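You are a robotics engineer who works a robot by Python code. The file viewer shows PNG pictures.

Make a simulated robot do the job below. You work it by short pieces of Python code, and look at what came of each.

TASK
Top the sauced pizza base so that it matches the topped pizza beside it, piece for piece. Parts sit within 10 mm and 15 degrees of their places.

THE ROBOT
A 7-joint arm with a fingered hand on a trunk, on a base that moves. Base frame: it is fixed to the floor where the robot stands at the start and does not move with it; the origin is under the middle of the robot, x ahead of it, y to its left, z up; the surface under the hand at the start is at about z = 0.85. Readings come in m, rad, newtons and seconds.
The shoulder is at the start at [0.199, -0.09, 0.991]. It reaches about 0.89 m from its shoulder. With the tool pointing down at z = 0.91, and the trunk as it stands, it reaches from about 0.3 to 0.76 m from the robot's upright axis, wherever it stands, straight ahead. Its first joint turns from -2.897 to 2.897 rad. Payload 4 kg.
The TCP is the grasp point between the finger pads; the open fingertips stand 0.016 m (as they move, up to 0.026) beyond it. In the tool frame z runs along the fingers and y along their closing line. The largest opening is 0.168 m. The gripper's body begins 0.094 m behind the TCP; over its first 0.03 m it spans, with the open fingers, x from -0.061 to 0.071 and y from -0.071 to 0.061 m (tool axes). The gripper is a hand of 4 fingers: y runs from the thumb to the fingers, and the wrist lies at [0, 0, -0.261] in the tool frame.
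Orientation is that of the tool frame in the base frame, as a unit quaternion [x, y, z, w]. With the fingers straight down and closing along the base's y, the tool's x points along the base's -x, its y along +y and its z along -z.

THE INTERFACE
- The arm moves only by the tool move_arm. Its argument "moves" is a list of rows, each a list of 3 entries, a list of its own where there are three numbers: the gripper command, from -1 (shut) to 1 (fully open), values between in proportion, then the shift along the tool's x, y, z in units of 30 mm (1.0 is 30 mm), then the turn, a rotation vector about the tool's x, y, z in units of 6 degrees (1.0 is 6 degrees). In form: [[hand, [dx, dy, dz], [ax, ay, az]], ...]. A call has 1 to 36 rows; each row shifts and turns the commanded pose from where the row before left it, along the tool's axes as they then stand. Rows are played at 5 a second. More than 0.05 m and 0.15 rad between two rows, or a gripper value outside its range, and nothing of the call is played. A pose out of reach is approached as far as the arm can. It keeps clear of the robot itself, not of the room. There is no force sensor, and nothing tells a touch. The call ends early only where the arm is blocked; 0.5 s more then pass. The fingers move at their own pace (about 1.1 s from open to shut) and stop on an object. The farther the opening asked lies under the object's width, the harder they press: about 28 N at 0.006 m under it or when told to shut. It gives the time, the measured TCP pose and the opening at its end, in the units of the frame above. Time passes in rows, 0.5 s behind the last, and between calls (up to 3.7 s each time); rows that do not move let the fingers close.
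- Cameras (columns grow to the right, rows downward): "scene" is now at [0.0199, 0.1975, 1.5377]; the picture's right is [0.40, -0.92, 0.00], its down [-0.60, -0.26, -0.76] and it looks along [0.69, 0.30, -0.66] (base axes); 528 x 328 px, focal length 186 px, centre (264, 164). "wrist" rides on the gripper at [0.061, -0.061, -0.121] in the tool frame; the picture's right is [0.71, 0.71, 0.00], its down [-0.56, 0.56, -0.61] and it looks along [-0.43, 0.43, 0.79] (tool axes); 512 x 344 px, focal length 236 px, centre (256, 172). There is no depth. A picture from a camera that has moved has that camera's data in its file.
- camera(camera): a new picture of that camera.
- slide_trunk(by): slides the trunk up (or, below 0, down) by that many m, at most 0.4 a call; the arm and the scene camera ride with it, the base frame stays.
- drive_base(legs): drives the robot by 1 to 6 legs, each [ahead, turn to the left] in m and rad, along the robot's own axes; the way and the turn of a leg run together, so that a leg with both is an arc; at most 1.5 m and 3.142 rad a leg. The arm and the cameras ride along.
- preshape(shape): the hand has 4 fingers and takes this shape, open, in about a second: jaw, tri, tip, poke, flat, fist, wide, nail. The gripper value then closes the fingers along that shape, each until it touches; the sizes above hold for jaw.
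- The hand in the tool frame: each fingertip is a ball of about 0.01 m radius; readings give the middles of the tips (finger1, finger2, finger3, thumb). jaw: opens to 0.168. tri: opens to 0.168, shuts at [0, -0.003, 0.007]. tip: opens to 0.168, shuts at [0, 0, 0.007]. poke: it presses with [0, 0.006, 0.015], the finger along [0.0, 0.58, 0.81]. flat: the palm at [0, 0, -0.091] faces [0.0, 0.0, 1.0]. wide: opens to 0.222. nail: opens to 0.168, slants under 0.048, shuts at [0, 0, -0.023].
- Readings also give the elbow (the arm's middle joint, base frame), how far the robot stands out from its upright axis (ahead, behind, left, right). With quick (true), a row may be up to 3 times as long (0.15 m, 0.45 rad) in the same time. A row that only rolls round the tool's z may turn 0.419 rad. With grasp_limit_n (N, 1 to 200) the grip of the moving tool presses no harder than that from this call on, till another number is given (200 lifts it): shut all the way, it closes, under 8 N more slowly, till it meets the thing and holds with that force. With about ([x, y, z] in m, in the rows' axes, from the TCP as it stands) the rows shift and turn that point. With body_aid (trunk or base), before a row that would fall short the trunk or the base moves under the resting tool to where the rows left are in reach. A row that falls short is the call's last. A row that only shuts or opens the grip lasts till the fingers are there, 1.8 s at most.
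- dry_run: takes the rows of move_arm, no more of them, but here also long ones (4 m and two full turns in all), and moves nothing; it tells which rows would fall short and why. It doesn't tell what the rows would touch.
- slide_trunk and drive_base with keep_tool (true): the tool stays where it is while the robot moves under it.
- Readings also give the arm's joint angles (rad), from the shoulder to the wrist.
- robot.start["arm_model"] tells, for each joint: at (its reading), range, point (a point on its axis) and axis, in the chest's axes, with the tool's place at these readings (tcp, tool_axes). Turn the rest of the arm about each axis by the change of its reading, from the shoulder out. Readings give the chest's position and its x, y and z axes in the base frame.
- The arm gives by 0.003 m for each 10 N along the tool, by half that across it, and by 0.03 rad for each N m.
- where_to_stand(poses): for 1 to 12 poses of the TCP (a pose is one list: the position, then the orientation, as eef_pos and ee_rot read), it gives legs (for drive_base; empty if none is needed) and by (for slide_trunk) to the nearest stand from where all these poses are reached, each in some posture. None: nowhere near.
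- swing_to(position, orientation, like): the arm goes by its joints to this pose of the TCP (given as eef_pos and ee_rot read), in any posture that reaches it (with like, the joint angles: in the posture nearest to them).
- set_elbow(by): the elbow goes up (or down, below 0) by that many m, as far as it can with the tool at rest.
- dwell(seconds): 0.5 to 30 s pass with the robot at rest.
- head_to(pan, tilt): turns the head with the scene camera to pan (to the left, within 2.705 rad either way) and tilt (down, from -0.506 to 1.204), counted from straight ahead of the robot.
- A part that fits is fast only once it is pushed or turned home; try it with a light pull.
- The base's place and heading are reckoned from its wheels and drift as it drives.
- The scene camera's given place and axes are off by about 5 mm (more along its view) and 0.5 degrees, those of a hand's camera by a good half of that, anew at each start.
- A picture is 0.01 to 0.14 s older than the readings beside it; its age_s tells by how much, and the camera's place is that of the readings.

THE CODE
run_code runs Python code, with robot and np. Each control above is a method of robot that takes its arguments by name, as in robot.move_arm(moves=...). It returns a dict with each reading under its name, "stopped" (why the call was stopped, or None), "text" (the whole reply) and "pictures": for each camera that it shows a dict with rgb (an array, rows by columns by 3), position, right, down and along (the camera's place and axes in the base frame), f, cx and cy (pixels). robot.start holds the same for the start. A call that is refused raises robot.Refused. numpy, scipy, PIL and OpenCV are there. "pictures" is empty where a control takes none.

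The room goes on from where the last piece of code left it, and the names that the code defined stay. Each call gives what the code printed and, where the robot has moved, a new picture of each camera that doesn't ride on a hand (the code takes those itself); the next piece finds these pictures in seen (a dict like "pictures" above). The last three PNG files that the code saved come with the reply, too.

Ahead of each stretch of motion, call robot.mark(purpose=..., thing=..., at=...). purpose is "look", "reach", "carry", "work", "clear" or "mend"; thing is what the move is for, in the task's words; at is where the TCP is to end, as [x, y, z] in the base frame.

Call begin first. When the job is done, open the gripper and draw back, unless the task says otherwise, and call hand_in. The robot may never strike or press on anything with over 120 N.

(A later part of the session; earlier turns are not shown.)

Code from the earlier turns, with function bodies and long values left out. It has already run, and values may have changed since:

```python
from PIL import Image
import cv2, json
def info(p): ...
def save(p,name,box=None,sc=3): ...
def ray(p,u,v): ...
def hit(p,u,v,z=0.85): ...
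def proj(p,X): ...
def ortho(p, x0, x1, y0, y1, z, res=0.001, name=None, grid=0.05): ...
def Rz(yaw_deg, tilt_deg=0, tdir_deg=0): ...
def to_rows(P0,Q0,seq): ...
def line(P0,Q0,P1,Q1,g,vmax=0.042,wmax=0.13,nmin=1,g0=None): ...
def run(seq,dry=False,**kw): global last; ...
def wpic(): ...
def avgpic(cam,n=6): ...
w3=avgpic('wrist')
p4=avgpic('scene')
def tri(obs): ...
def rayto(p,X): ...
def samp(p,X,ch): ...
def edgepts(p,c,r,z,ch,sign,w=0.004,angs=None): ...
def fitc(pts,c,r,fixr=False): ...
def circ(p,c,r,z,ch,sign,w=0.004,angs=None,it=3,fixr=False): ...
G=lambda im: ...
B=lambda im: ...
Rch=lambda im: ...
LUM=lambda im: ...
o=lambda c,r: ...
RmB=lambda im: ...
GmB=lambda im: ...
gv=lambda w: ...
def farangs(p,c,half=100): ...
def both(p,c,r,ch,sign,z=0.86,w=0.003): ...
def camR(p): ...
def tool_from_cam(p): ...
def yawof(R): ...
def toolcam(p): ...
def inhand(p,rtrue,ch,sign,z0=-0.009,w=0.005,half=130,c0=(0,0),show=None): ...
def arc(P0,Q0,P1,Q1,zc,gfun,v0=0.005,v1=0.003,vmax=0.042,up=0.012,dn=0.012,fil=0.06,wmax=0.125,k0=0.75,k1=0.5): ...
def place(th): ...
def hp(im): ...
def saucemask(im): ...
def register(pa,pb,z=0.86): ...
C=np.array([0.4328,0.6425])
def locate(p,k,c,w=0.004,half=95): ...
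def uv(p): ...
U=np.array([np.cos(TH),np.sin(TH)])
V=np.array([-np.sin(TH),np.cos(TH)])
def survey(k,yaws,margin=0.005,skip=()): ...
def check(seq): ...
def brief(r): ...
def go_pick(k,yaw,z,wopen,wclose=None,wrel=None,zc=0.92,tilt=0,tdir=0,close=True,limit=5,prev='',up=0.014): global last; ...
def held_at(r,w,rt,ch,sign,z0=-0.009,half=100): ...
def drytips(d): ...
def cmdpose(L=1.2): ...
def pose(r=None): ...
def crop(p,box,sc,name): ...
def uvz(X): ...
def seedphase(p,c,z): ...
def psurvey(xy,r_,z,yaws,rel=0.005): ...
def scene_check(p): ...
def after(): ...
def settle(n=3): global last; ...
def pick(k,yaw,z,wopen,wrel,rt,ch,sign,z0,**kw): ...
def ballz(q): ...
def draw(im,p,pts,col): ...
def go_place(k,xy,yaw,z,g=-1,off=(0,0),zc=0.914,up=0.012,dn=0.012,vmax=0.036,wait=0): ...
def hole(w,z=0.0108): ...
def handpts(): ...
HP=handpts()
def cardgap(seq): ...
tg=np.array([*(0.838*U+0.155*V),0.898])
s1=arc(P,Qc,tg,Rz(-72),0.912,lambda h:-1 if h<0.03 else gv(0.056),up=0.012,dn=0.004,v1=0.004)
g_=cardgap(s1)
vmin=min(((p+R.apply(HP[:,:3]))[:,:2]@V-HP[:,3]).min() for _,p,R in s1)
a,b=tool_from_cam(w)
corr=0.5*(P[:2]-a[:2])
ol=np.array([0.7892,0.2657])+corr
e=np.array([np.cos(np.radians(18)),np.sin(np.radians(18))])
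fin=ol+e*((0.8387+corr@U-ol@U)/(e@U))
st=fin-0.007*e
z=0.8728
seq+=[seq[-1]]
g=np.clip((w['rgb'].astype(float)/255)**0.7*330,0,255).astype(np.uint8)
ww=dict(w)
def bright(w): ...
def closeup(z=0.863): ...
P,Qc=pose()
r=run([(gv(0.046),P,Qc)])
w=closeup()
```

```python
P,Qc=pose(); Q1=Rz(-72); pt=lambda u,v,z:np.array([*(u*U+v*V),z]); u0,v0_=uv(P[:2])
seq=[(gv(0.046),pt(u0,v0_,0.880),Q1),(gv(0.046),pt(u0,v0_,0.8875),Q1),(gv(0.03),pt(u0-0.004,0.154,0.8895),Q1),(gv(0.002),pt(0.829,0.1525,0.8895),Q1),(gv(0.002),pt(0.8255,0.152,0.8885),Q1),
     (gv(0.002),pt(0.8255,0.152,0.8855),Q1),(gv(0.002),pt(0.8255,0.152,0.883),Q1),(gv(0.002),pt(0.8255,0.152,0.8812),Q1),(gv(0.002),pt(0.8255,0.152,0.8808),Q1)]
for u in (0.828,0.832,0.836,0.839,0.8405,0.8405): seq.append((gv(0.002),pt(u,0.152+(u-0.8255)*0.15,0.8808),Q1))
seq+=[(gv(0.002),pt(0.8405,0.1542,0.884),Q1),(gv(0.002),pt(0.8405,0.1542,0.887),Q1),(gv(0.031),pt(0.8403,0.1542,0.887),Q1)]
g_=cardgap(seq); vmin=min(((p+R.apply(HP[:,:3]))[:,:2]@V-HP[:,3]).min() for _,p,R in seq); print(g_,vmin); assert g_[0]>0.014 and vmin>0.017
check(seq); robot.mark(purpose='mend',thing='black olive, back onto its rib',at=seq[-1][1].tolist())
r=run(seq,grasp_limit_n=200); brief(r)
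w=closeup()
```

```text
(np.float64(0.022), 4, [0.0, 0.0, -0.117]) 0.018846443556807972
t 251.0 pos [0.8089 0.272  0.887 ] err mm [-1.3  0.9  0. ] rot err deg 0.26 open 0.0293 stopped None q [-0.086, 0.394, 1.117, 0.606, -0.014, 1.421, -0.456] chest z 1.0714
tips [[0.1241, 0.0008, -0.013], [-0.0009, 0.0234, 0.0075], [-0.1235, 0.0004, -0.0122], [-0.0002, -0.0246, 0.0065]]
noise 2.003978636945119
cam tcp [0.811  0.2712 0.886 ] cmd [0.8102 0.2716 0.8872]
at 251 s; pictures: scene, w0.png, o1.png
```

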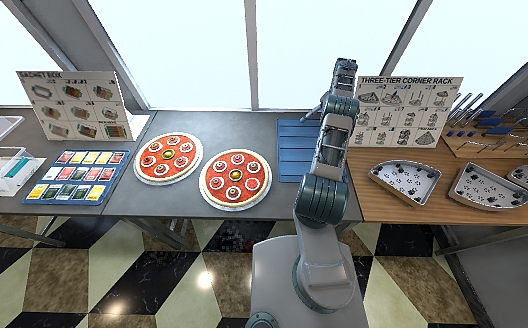

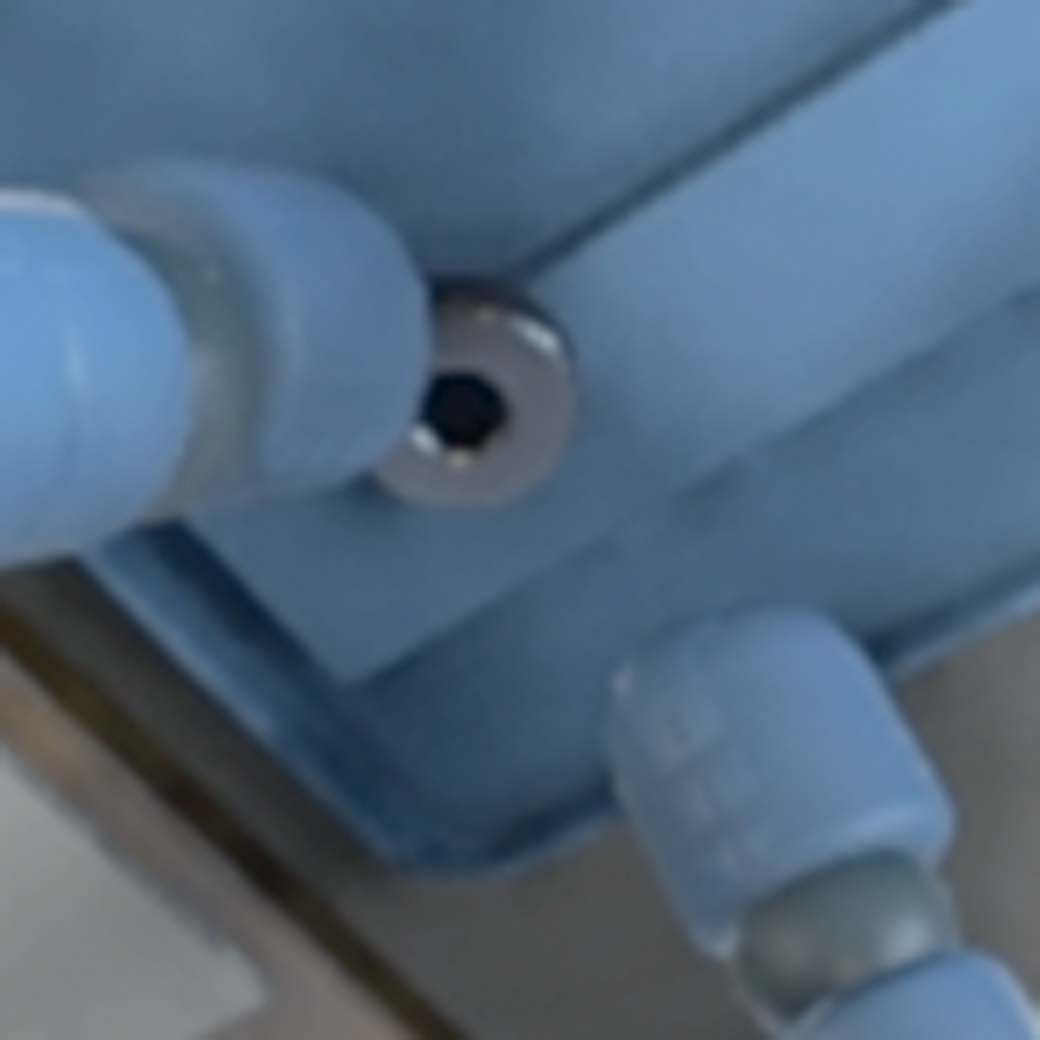

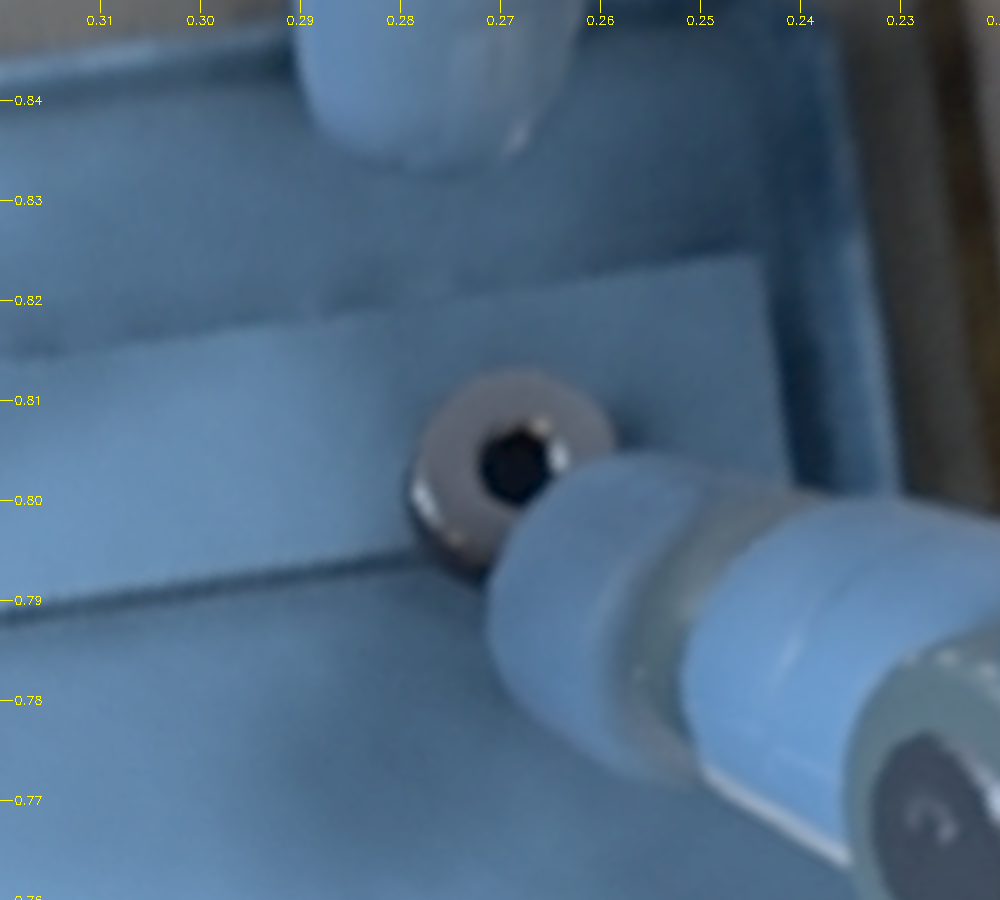

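```python
P,Qc=pose(); tg=pt(0.8398,0.154,0.873)
seq=[(gv(0.043),P+(tg-P)*0.1,Q1)]+line(P+(tg-P)*0.1,Q1,tg,Q1,gv(0.043),vmax=0.006,nmin=4); seq+=[seq[-1],(-1,tg,Q1)]
check(seq); robot.mark(purpose='mend',thing='black olive, gripped anew',at=tg.tolist())
r=run(seq,grasp_limit_n=5); brief(r); settle()
w=closeup(); print(hole(w,0.010))
```

```text
t 254.0 pos [0.8104 0.2705 0.8734] err mm [ 0.7 -0.3  0.4] rot err deg 0.26 open 0.0146 stopped None q [-0.091, 0.405, 1.133, 0.623, -0.014, 1.386, -0.459] chest z 1.0715
tips [[0.1155, -0.0005, -0.0064], [0.0001, 0.0188, 0.006], [-0.1166, 0.0004, -0.006], [-0.0008, -0.0159, 0.006]]
noise 2.5567060424460095
cam tcp [0.8112 0.2704 0.8726] cmd [0.8097 0.2707 0.8726]
[0.0006 0.0014]
at 254 s; pictures: scene, w0.png, o1.png
```

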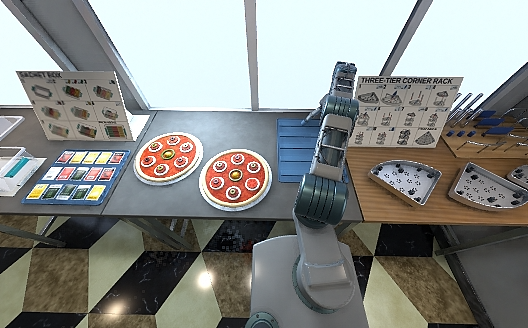

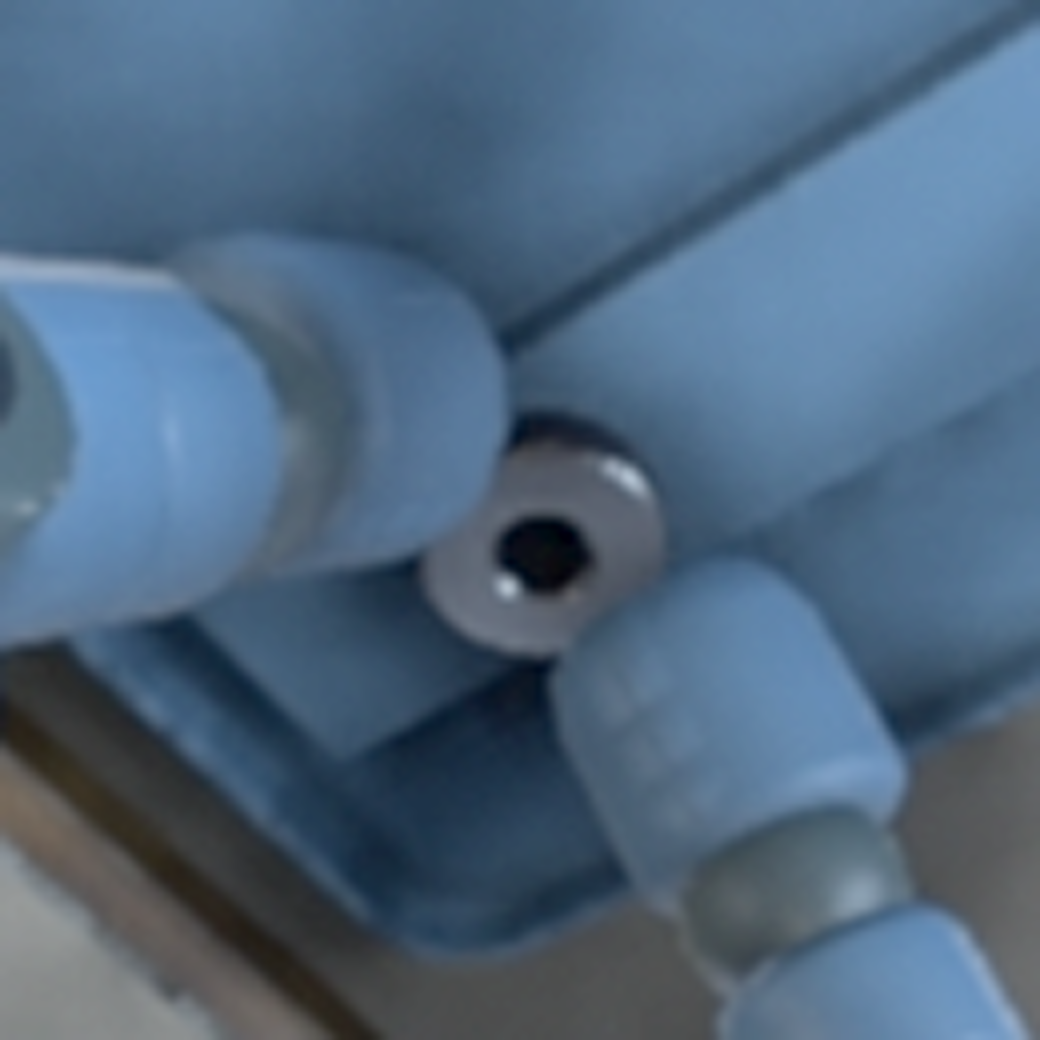

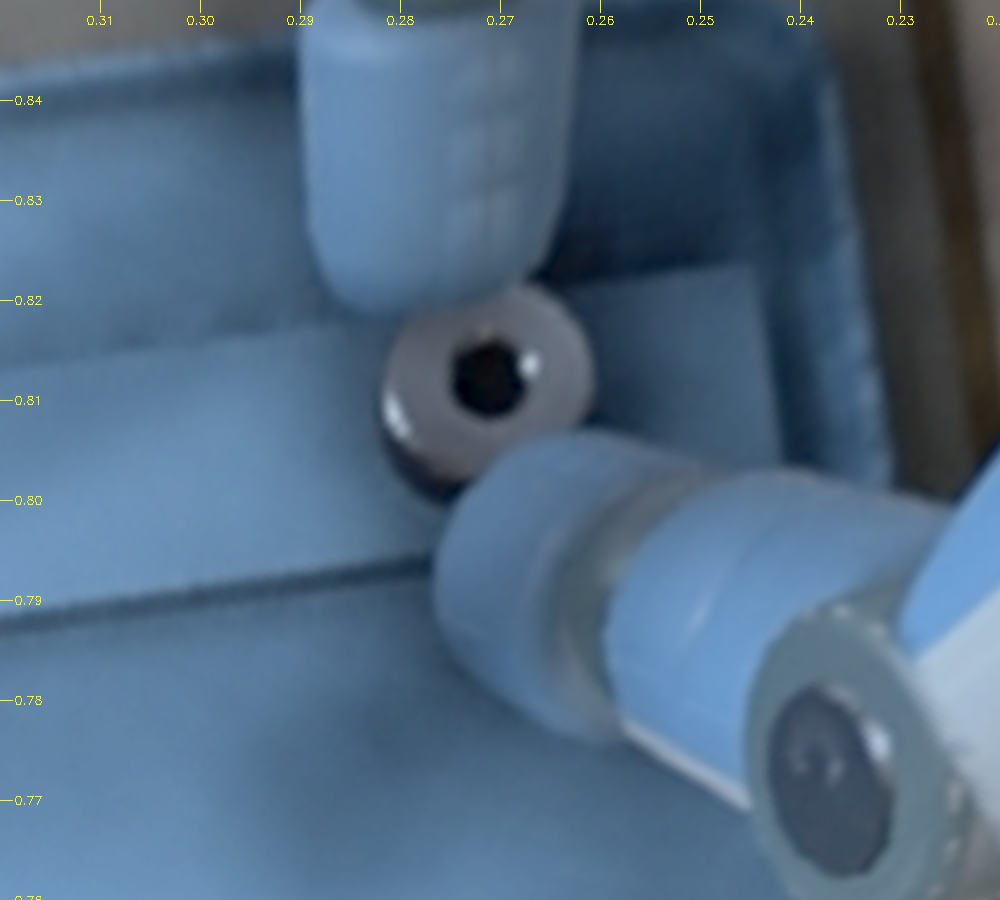

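```python
P,Qc=pose()
seq=[(-1,P,Qc)]*3+[(-1,P+[0,0,dz],Qc) for dz in (0.002,0.005,0.009,0.013,0.016)]
robot.mark(purpose='carry',thing='black olive',at=[*place(248.1).tolist(),0.891])
r=run(seq); brief(r)
w=closeup(0.879); print(hole(w,0.010))
```

```text
t 256.1 pos [0.8095 0.2709 0.8898] err mm [-0.2  0.2  1.2] rot err deg 0.29 open 0.0141 stopped None q [-0.073, 0.384, 1.114, 0.606, -0.014, 1.426, -0.456] chest z 1.0714
tips [[0.1018, -0.0006, 0.0027], [-0.0002, 0.0174, 0.007], [-0.1031, 0.0001, 0.0024], [-0.0006, -0.0174, 0.0069]]
noise 2.8498319992773307
cam tcp [0.8092 0.2683 0.89  ] cmd [0.8097 0.2713 0.8887]
[-0.0002  0.0026]
at 256 s; pictures: scene, w0.png, o1.png
```

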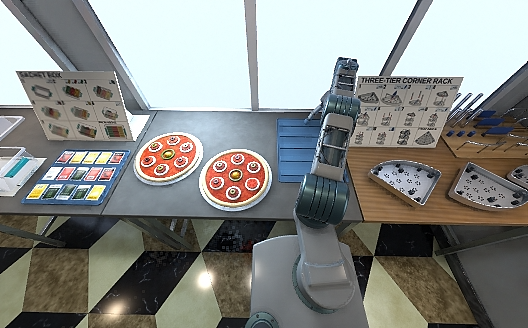

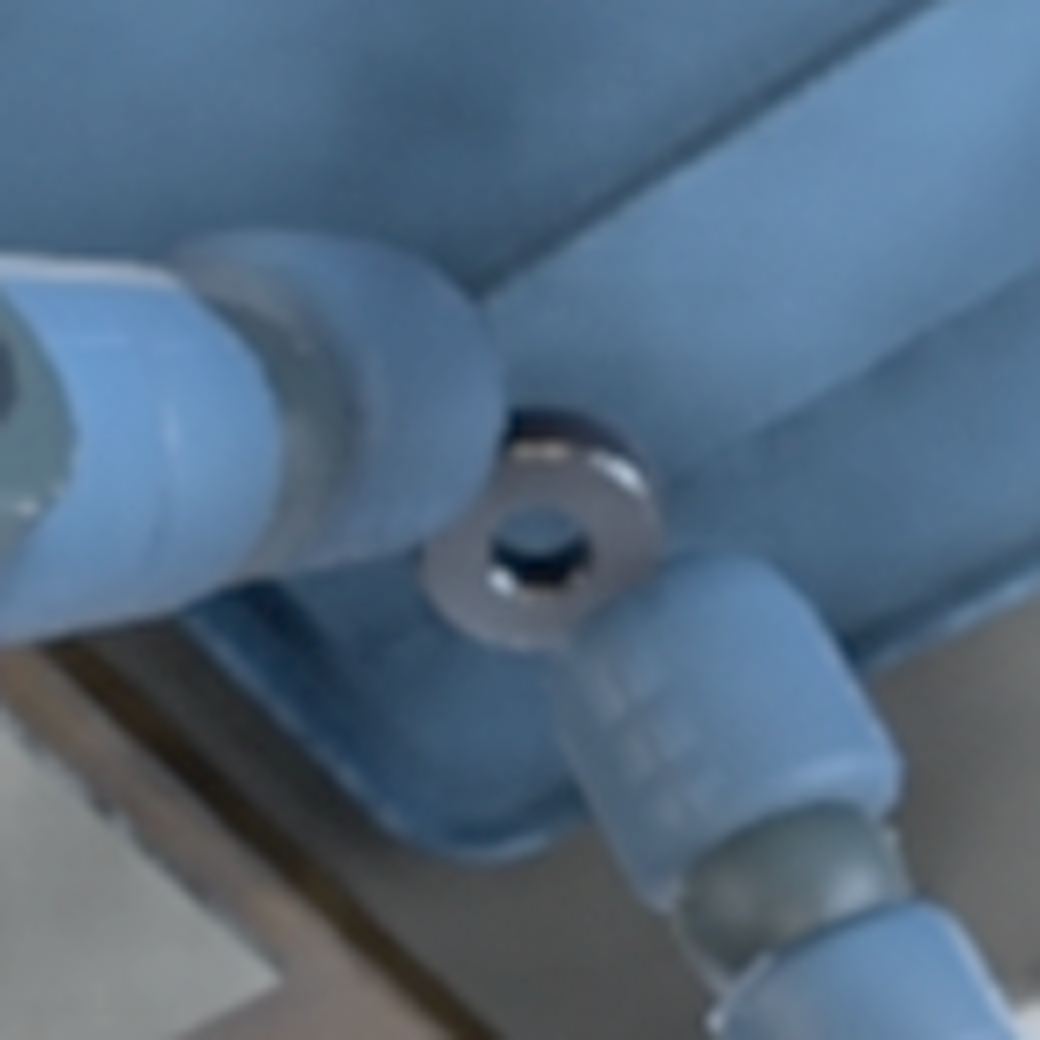

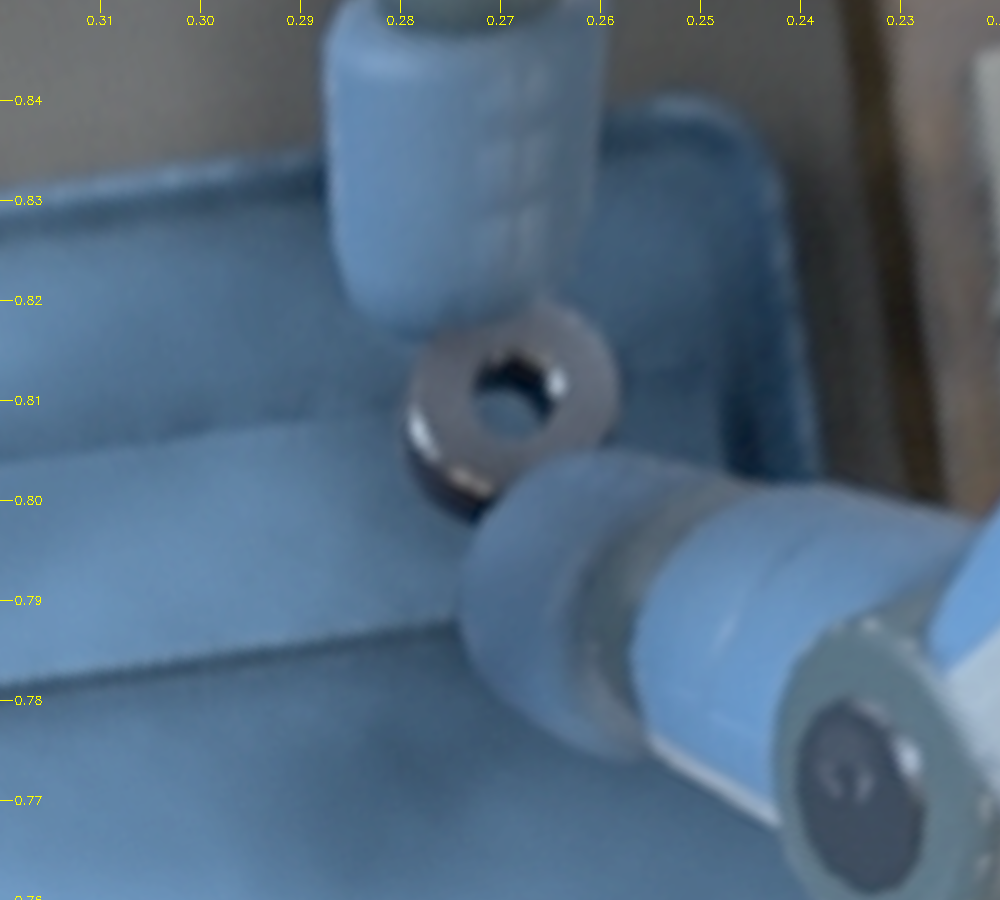

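```python
P,Qc=pose(); Q1=Rz(-78); o_=Q1.apply([0.0003,0.0012,0]); tg=np.array([*(place(248.1)-o_[:2]),0.891])
seq=arc(P,Qc,tg,Q1,0.911,-1,up=0.002,dn=0.012,v0=0.004,vmax=0.03,k0=0.35,k1=0.4); g_=cardgap(seq); print(g_,len(seq)); assert g_[0]>0.012
check(seq); r=run(seq); brief(r)
w=wpic(); save(w,'w0.png',(110,0,410,270),3); print(hole(w))
```

```text
(np.float64(0.0257), 0, [0.0, 0.0, -0.218]) 25
t 261.4 pos [0.4015 0.5655 0.8918] err mm [0.6 0.1 0.8] rot err deg 0.24 open 0.0161 stopped None q [-1.396, 1.255, 0.117, 2.224, -0.002, 0.801, 0.087] chest z 1.0687
tips [[0.1018, -0.0006, 0.0027], [-0.0008, 0.0162, 0.0058], [-0.1031, 0.0001, 0.0024], [-0.0011, -0.0171, 0.0056]]
[-0.001   0.0024]
at 261 s; pictures: scene, w0.png
```

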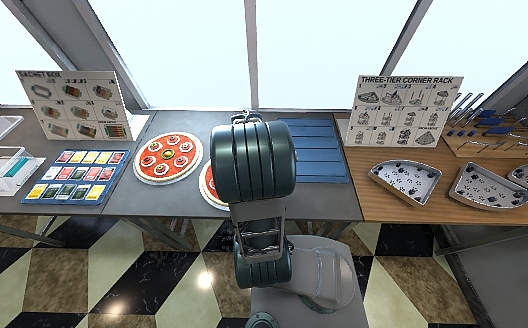

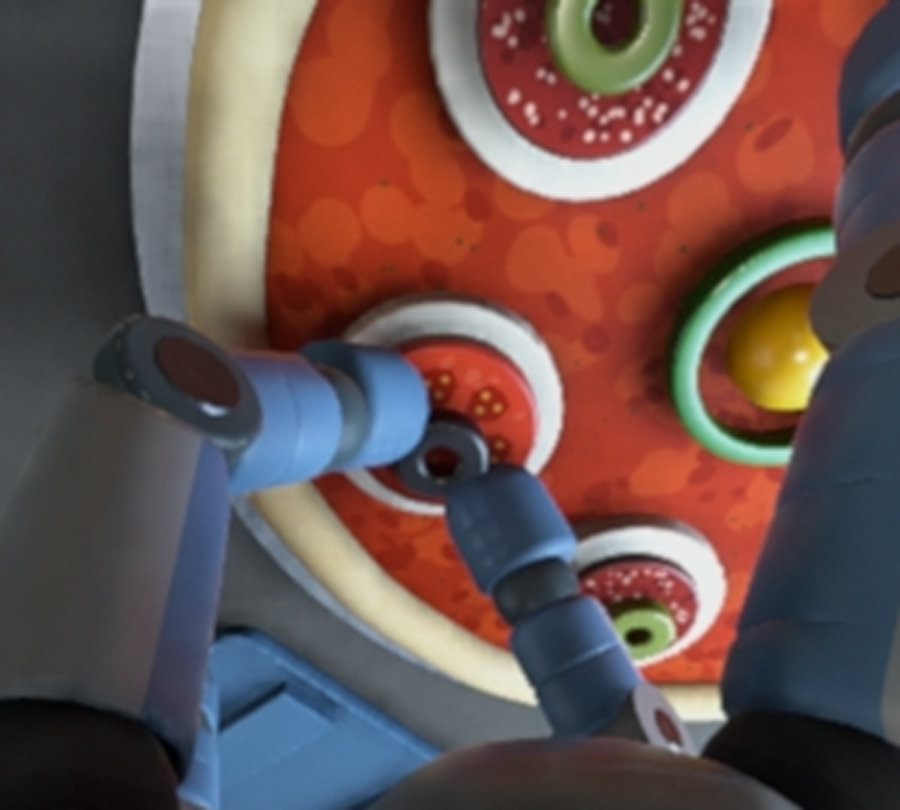

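```python
P,Qc=pose(); tg=np.array([0.356,0.69,1.04]); Q1=Rz(-78)
seq=[(gv(0.030),P,Qc),(gv(0.030),P+[0,0,0.006],Qc),(gv(0.030),P+[0,0,0.018],Qc)]
A=P+[0,0,0.018]; Bm=np.array([P[0],P[1],0.98])
for t in (0.14,0.30,0.46,0.61,0.75,0.87,0.95,1.0): seq.append((1.0,(1-t)**2*A+2*t*(1-t)*Bm+t*t*tg,Q1))
check(seq); robot.mark(purpose='clear',thing='finished pizza',at=tg.tolist())
r=run(seq,grasp_limit_n=200); brief(r)
wf=avgpic('wrist',6); save(wf,'w0.png',(100,0,410,270),4)
ortho(wf,C[0]-0.17,C[0]+0.17,C[1]-0.17,C[1]+0.17,0.875,0.0003,'o0.png');
```

```text
t 265.0 pos [0.3554 0.6911 1.0408] err mm [-0.6  1.1  0.8] rot err deg 0.25 open 0.1678 stopped None q [-1.532, 1.002, 0.051, 1.745, 0.007, 1.344, 0.473] chest z 1.0688
tips [[0.124, -0.0006, -0.0115], [0.0, 0.0928, 0.0074], [-0.1245, 0.0013, -0.0124], [-0.0001, -0.093, 0.0071]]
noise 1.5206525040132928
at 265 s; pictures: scene, w0.png, o0.png
```

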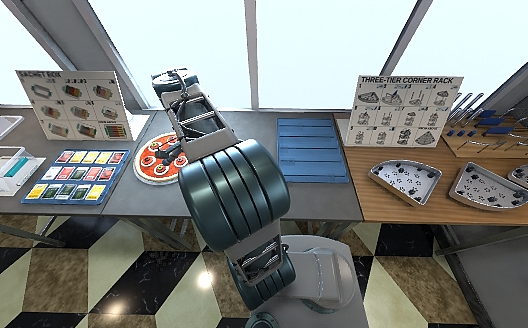

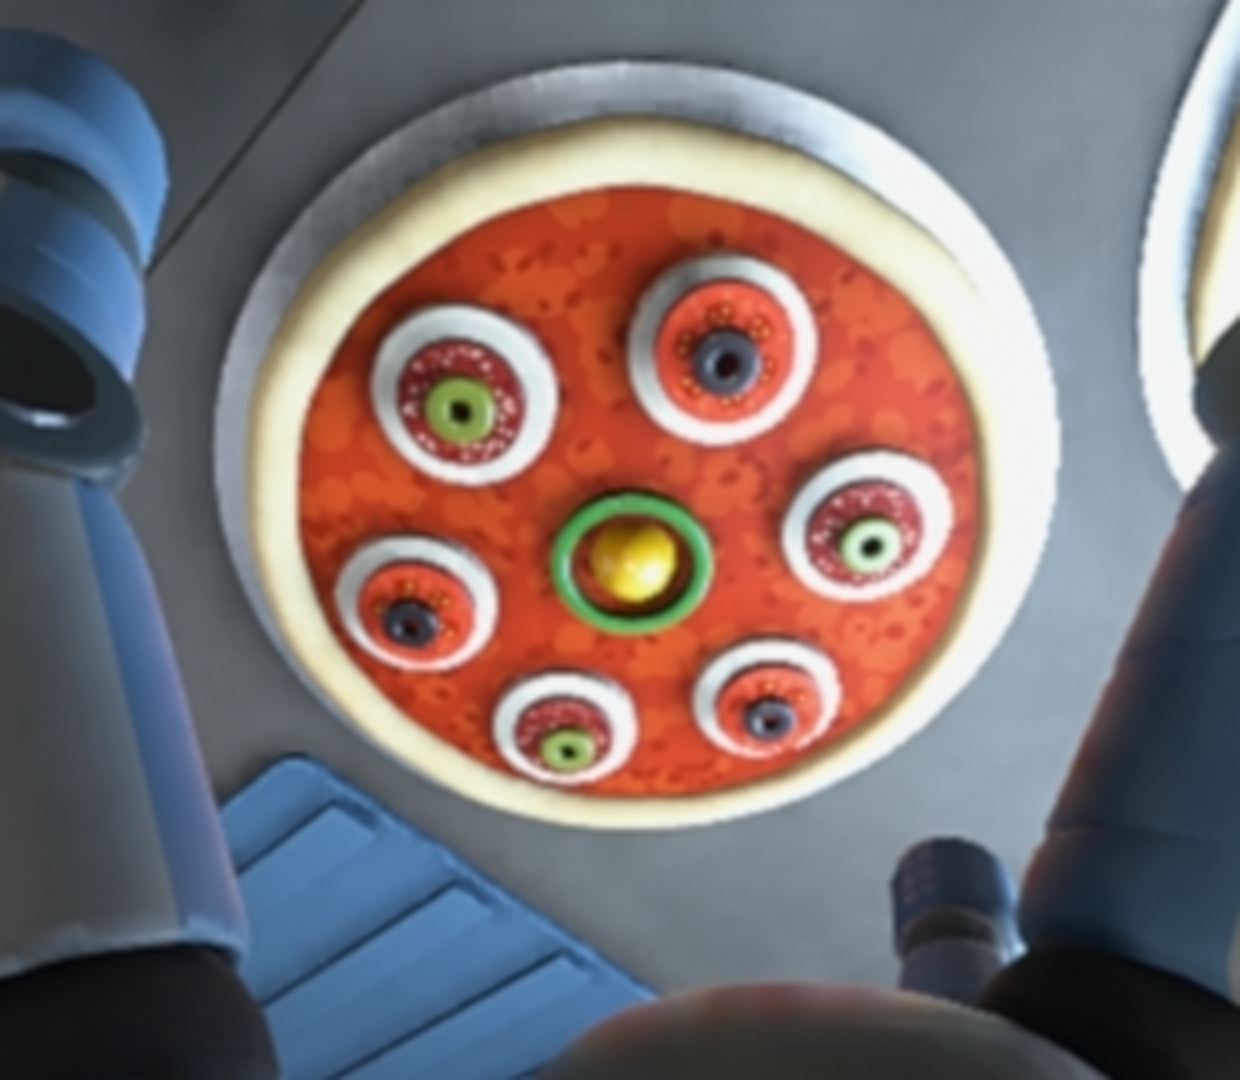

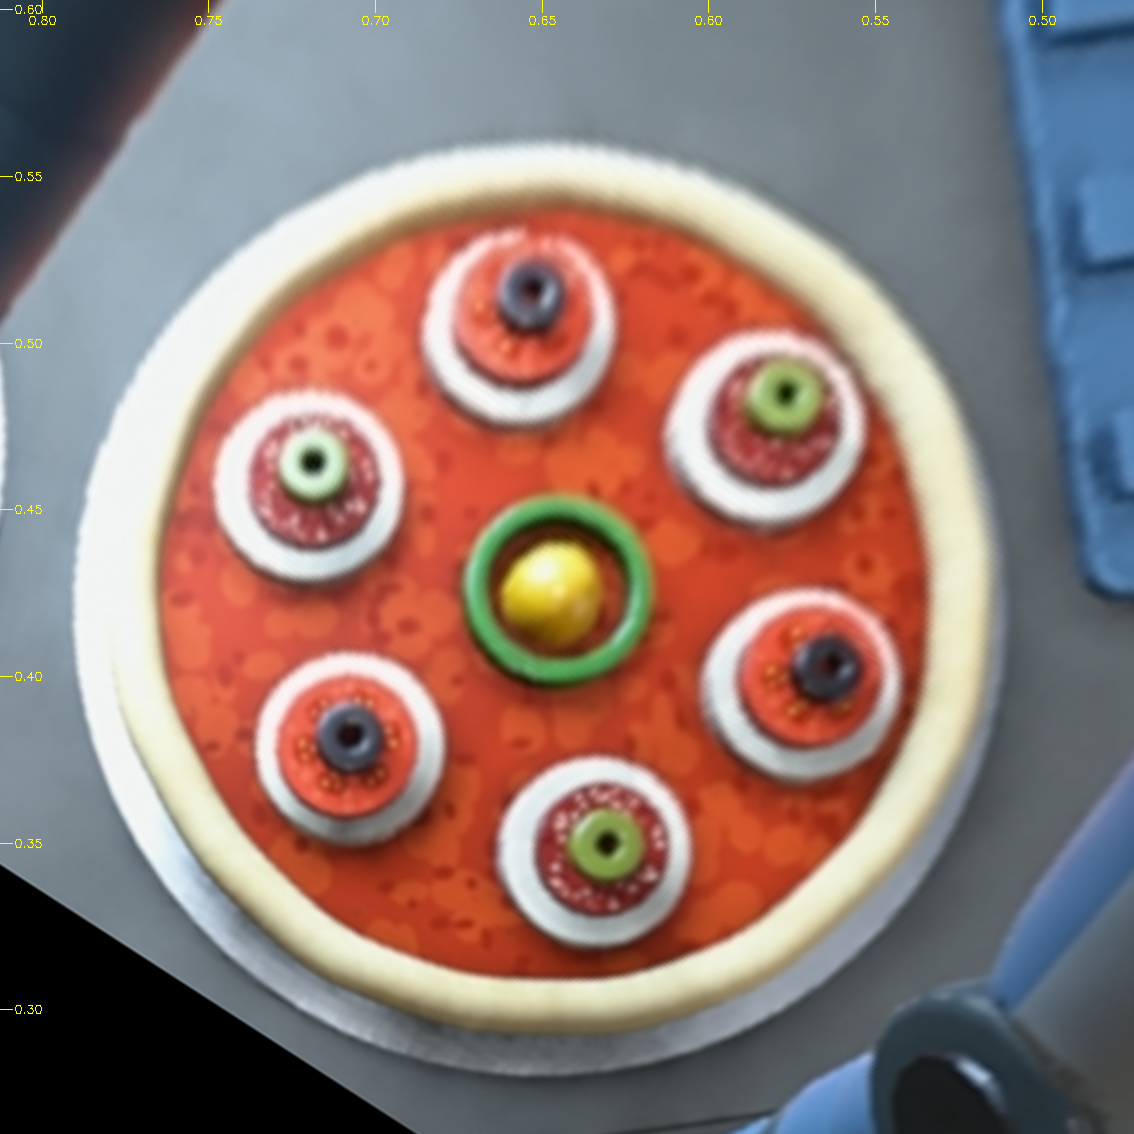

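```python
def measure(p,c0,pang):
    cc=circ(p,c0,0.152,0.851,LUM,-1,0.005,angs=pang,it=4)[0]; print('plate',cc); c=cc[:2]; out={}
    for k in range(6):
        th=8.1+60*k; q=c+0.0825*np.array([np.cos(np.radians(th)),np.sin(np.radians(th))])
        out['mozz%d'%k]=circ(p,q,0.029,0.864,B,-1,0.004,it=4)[0][:2]-c
        out['slice%d'%k]=circ(p,q,0.022 if k%2==0 else 0.0205,0.869,G,1,0.003,it=3,fixr=True)[0][:2]-c
        xs=np.arange(-0.007,0.007,0.0002); X,Y=np.meshgrid(xs,xs,indexing='ij')
        v=cv2.GaussianBlur(samp(p,np.stack([q[0]+X,q[1]+Y,np.full_like(X,0.8765)],-1),G),(0,0),6); i,j=np.unravel_index(v[8:-8,8:-8].argmin(),v[8:-8,8:-8].shape)
        out['olive%d'%k]=q+[xs[i+8],xs[j+8]]-c
    out['ring']=circ(p,c,0.029,0.864,G,-1,0.003,it=3)[0][:2]-c
    out['dome']=circ(p,c,0.0146,0.864,G,-1,0.004,it=3)[0][:2]-c
    return out
m=measure(w3,(0.4898,0.9679),np.arange(-210,-20,4)); f=measure(wf,C,np.arange(40,260,4))
for k in m: print(k,np.round((f[k]-m[k])*1000,1),round(np.linalg.norm(f[k]-m[k])*1000,1))
print([seedphase(wf,C+f['slice%d'%k],0.871) for k in (0,2,4)])
p=avgpic('scene',4); d=np.abs(p['rgb'].astype(int)-p4['rgb']).max(-1)
Image.fromarray(cv2.resize(np.vstack([p['rgb'],p4['rgb'],np.dstack([np.clip(d*3,0,255).astype(np.uint8)]*3)]),None,fx=1.6,fy=1.6)).save('o0.png')
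```

```text
plate [0.4894 0.9678 0.1513]
plate [0.4322 0.6433 0.152 ]
mozz0 [-1.3 -2.1] 2.5
slice0 [-1.4 -0.4] 1.5
olive0 [-1.4 -3.4] 3.7
mozz1 [ 0.4 -1.3] 1.4
slice1 [-0.7 -1.3] 1.5
olive1 [-0.4 -1.8] 1.8
mozz2 [ 0.7 -3. ] 3.1
slice2 [-0.3 -0.6] 0.7
olive2 [-1.4 -3.4] 3.7
mozz3 [-0.8 -2.4] 2.5
slice3 [-0.9 -1.5] 1.7
olive3 [-1.4 -1. ] 1.7
mozz4 [-0.1 -2.4] 2.4
slice4 [ 0.3 -0.6] 0.7
olive4 [-0.8 -3.8] 3.9
mozz5 [-1.9 -2.4] 3.1
slice5 [-2.5 -1.2] 2.8
olive5 [-0.6 -1.2] 1.3
ring [-1.1 -3.4] 3.6
dome [-5.3 -0.5] 5.3
[(np.float64(43.3), np.float64(11.6)), (np.float64(39.4), np.float64(19.7)), (np.float64(35.6), np.float64(16.3))]
noise 1.0711711242515927
at 265 s; pictures: o0.png
```

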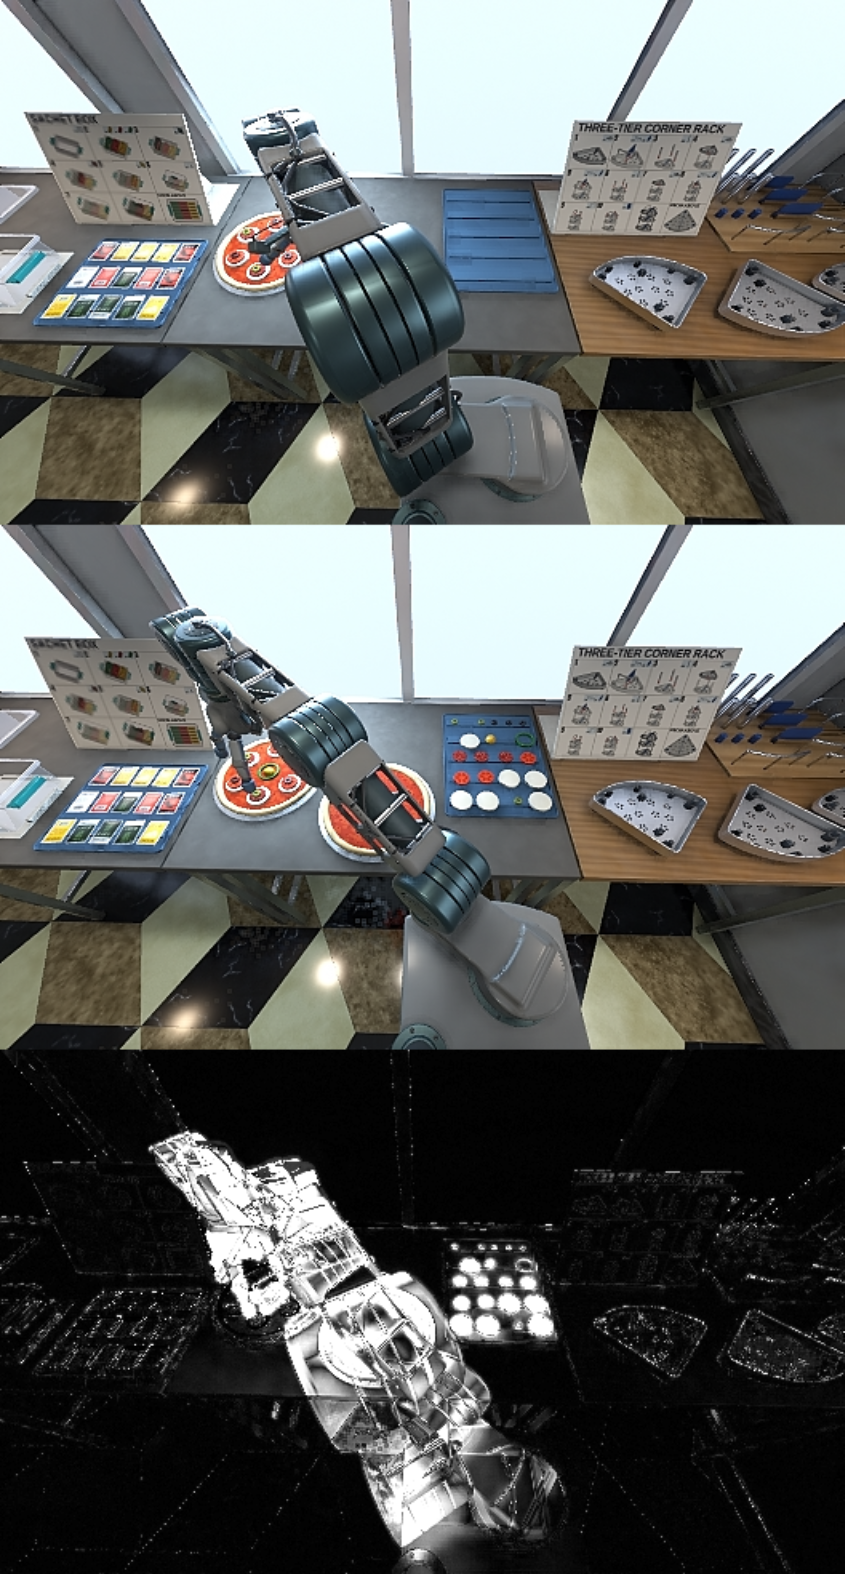

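Request:
hand_in()

```text
Handed in.
```

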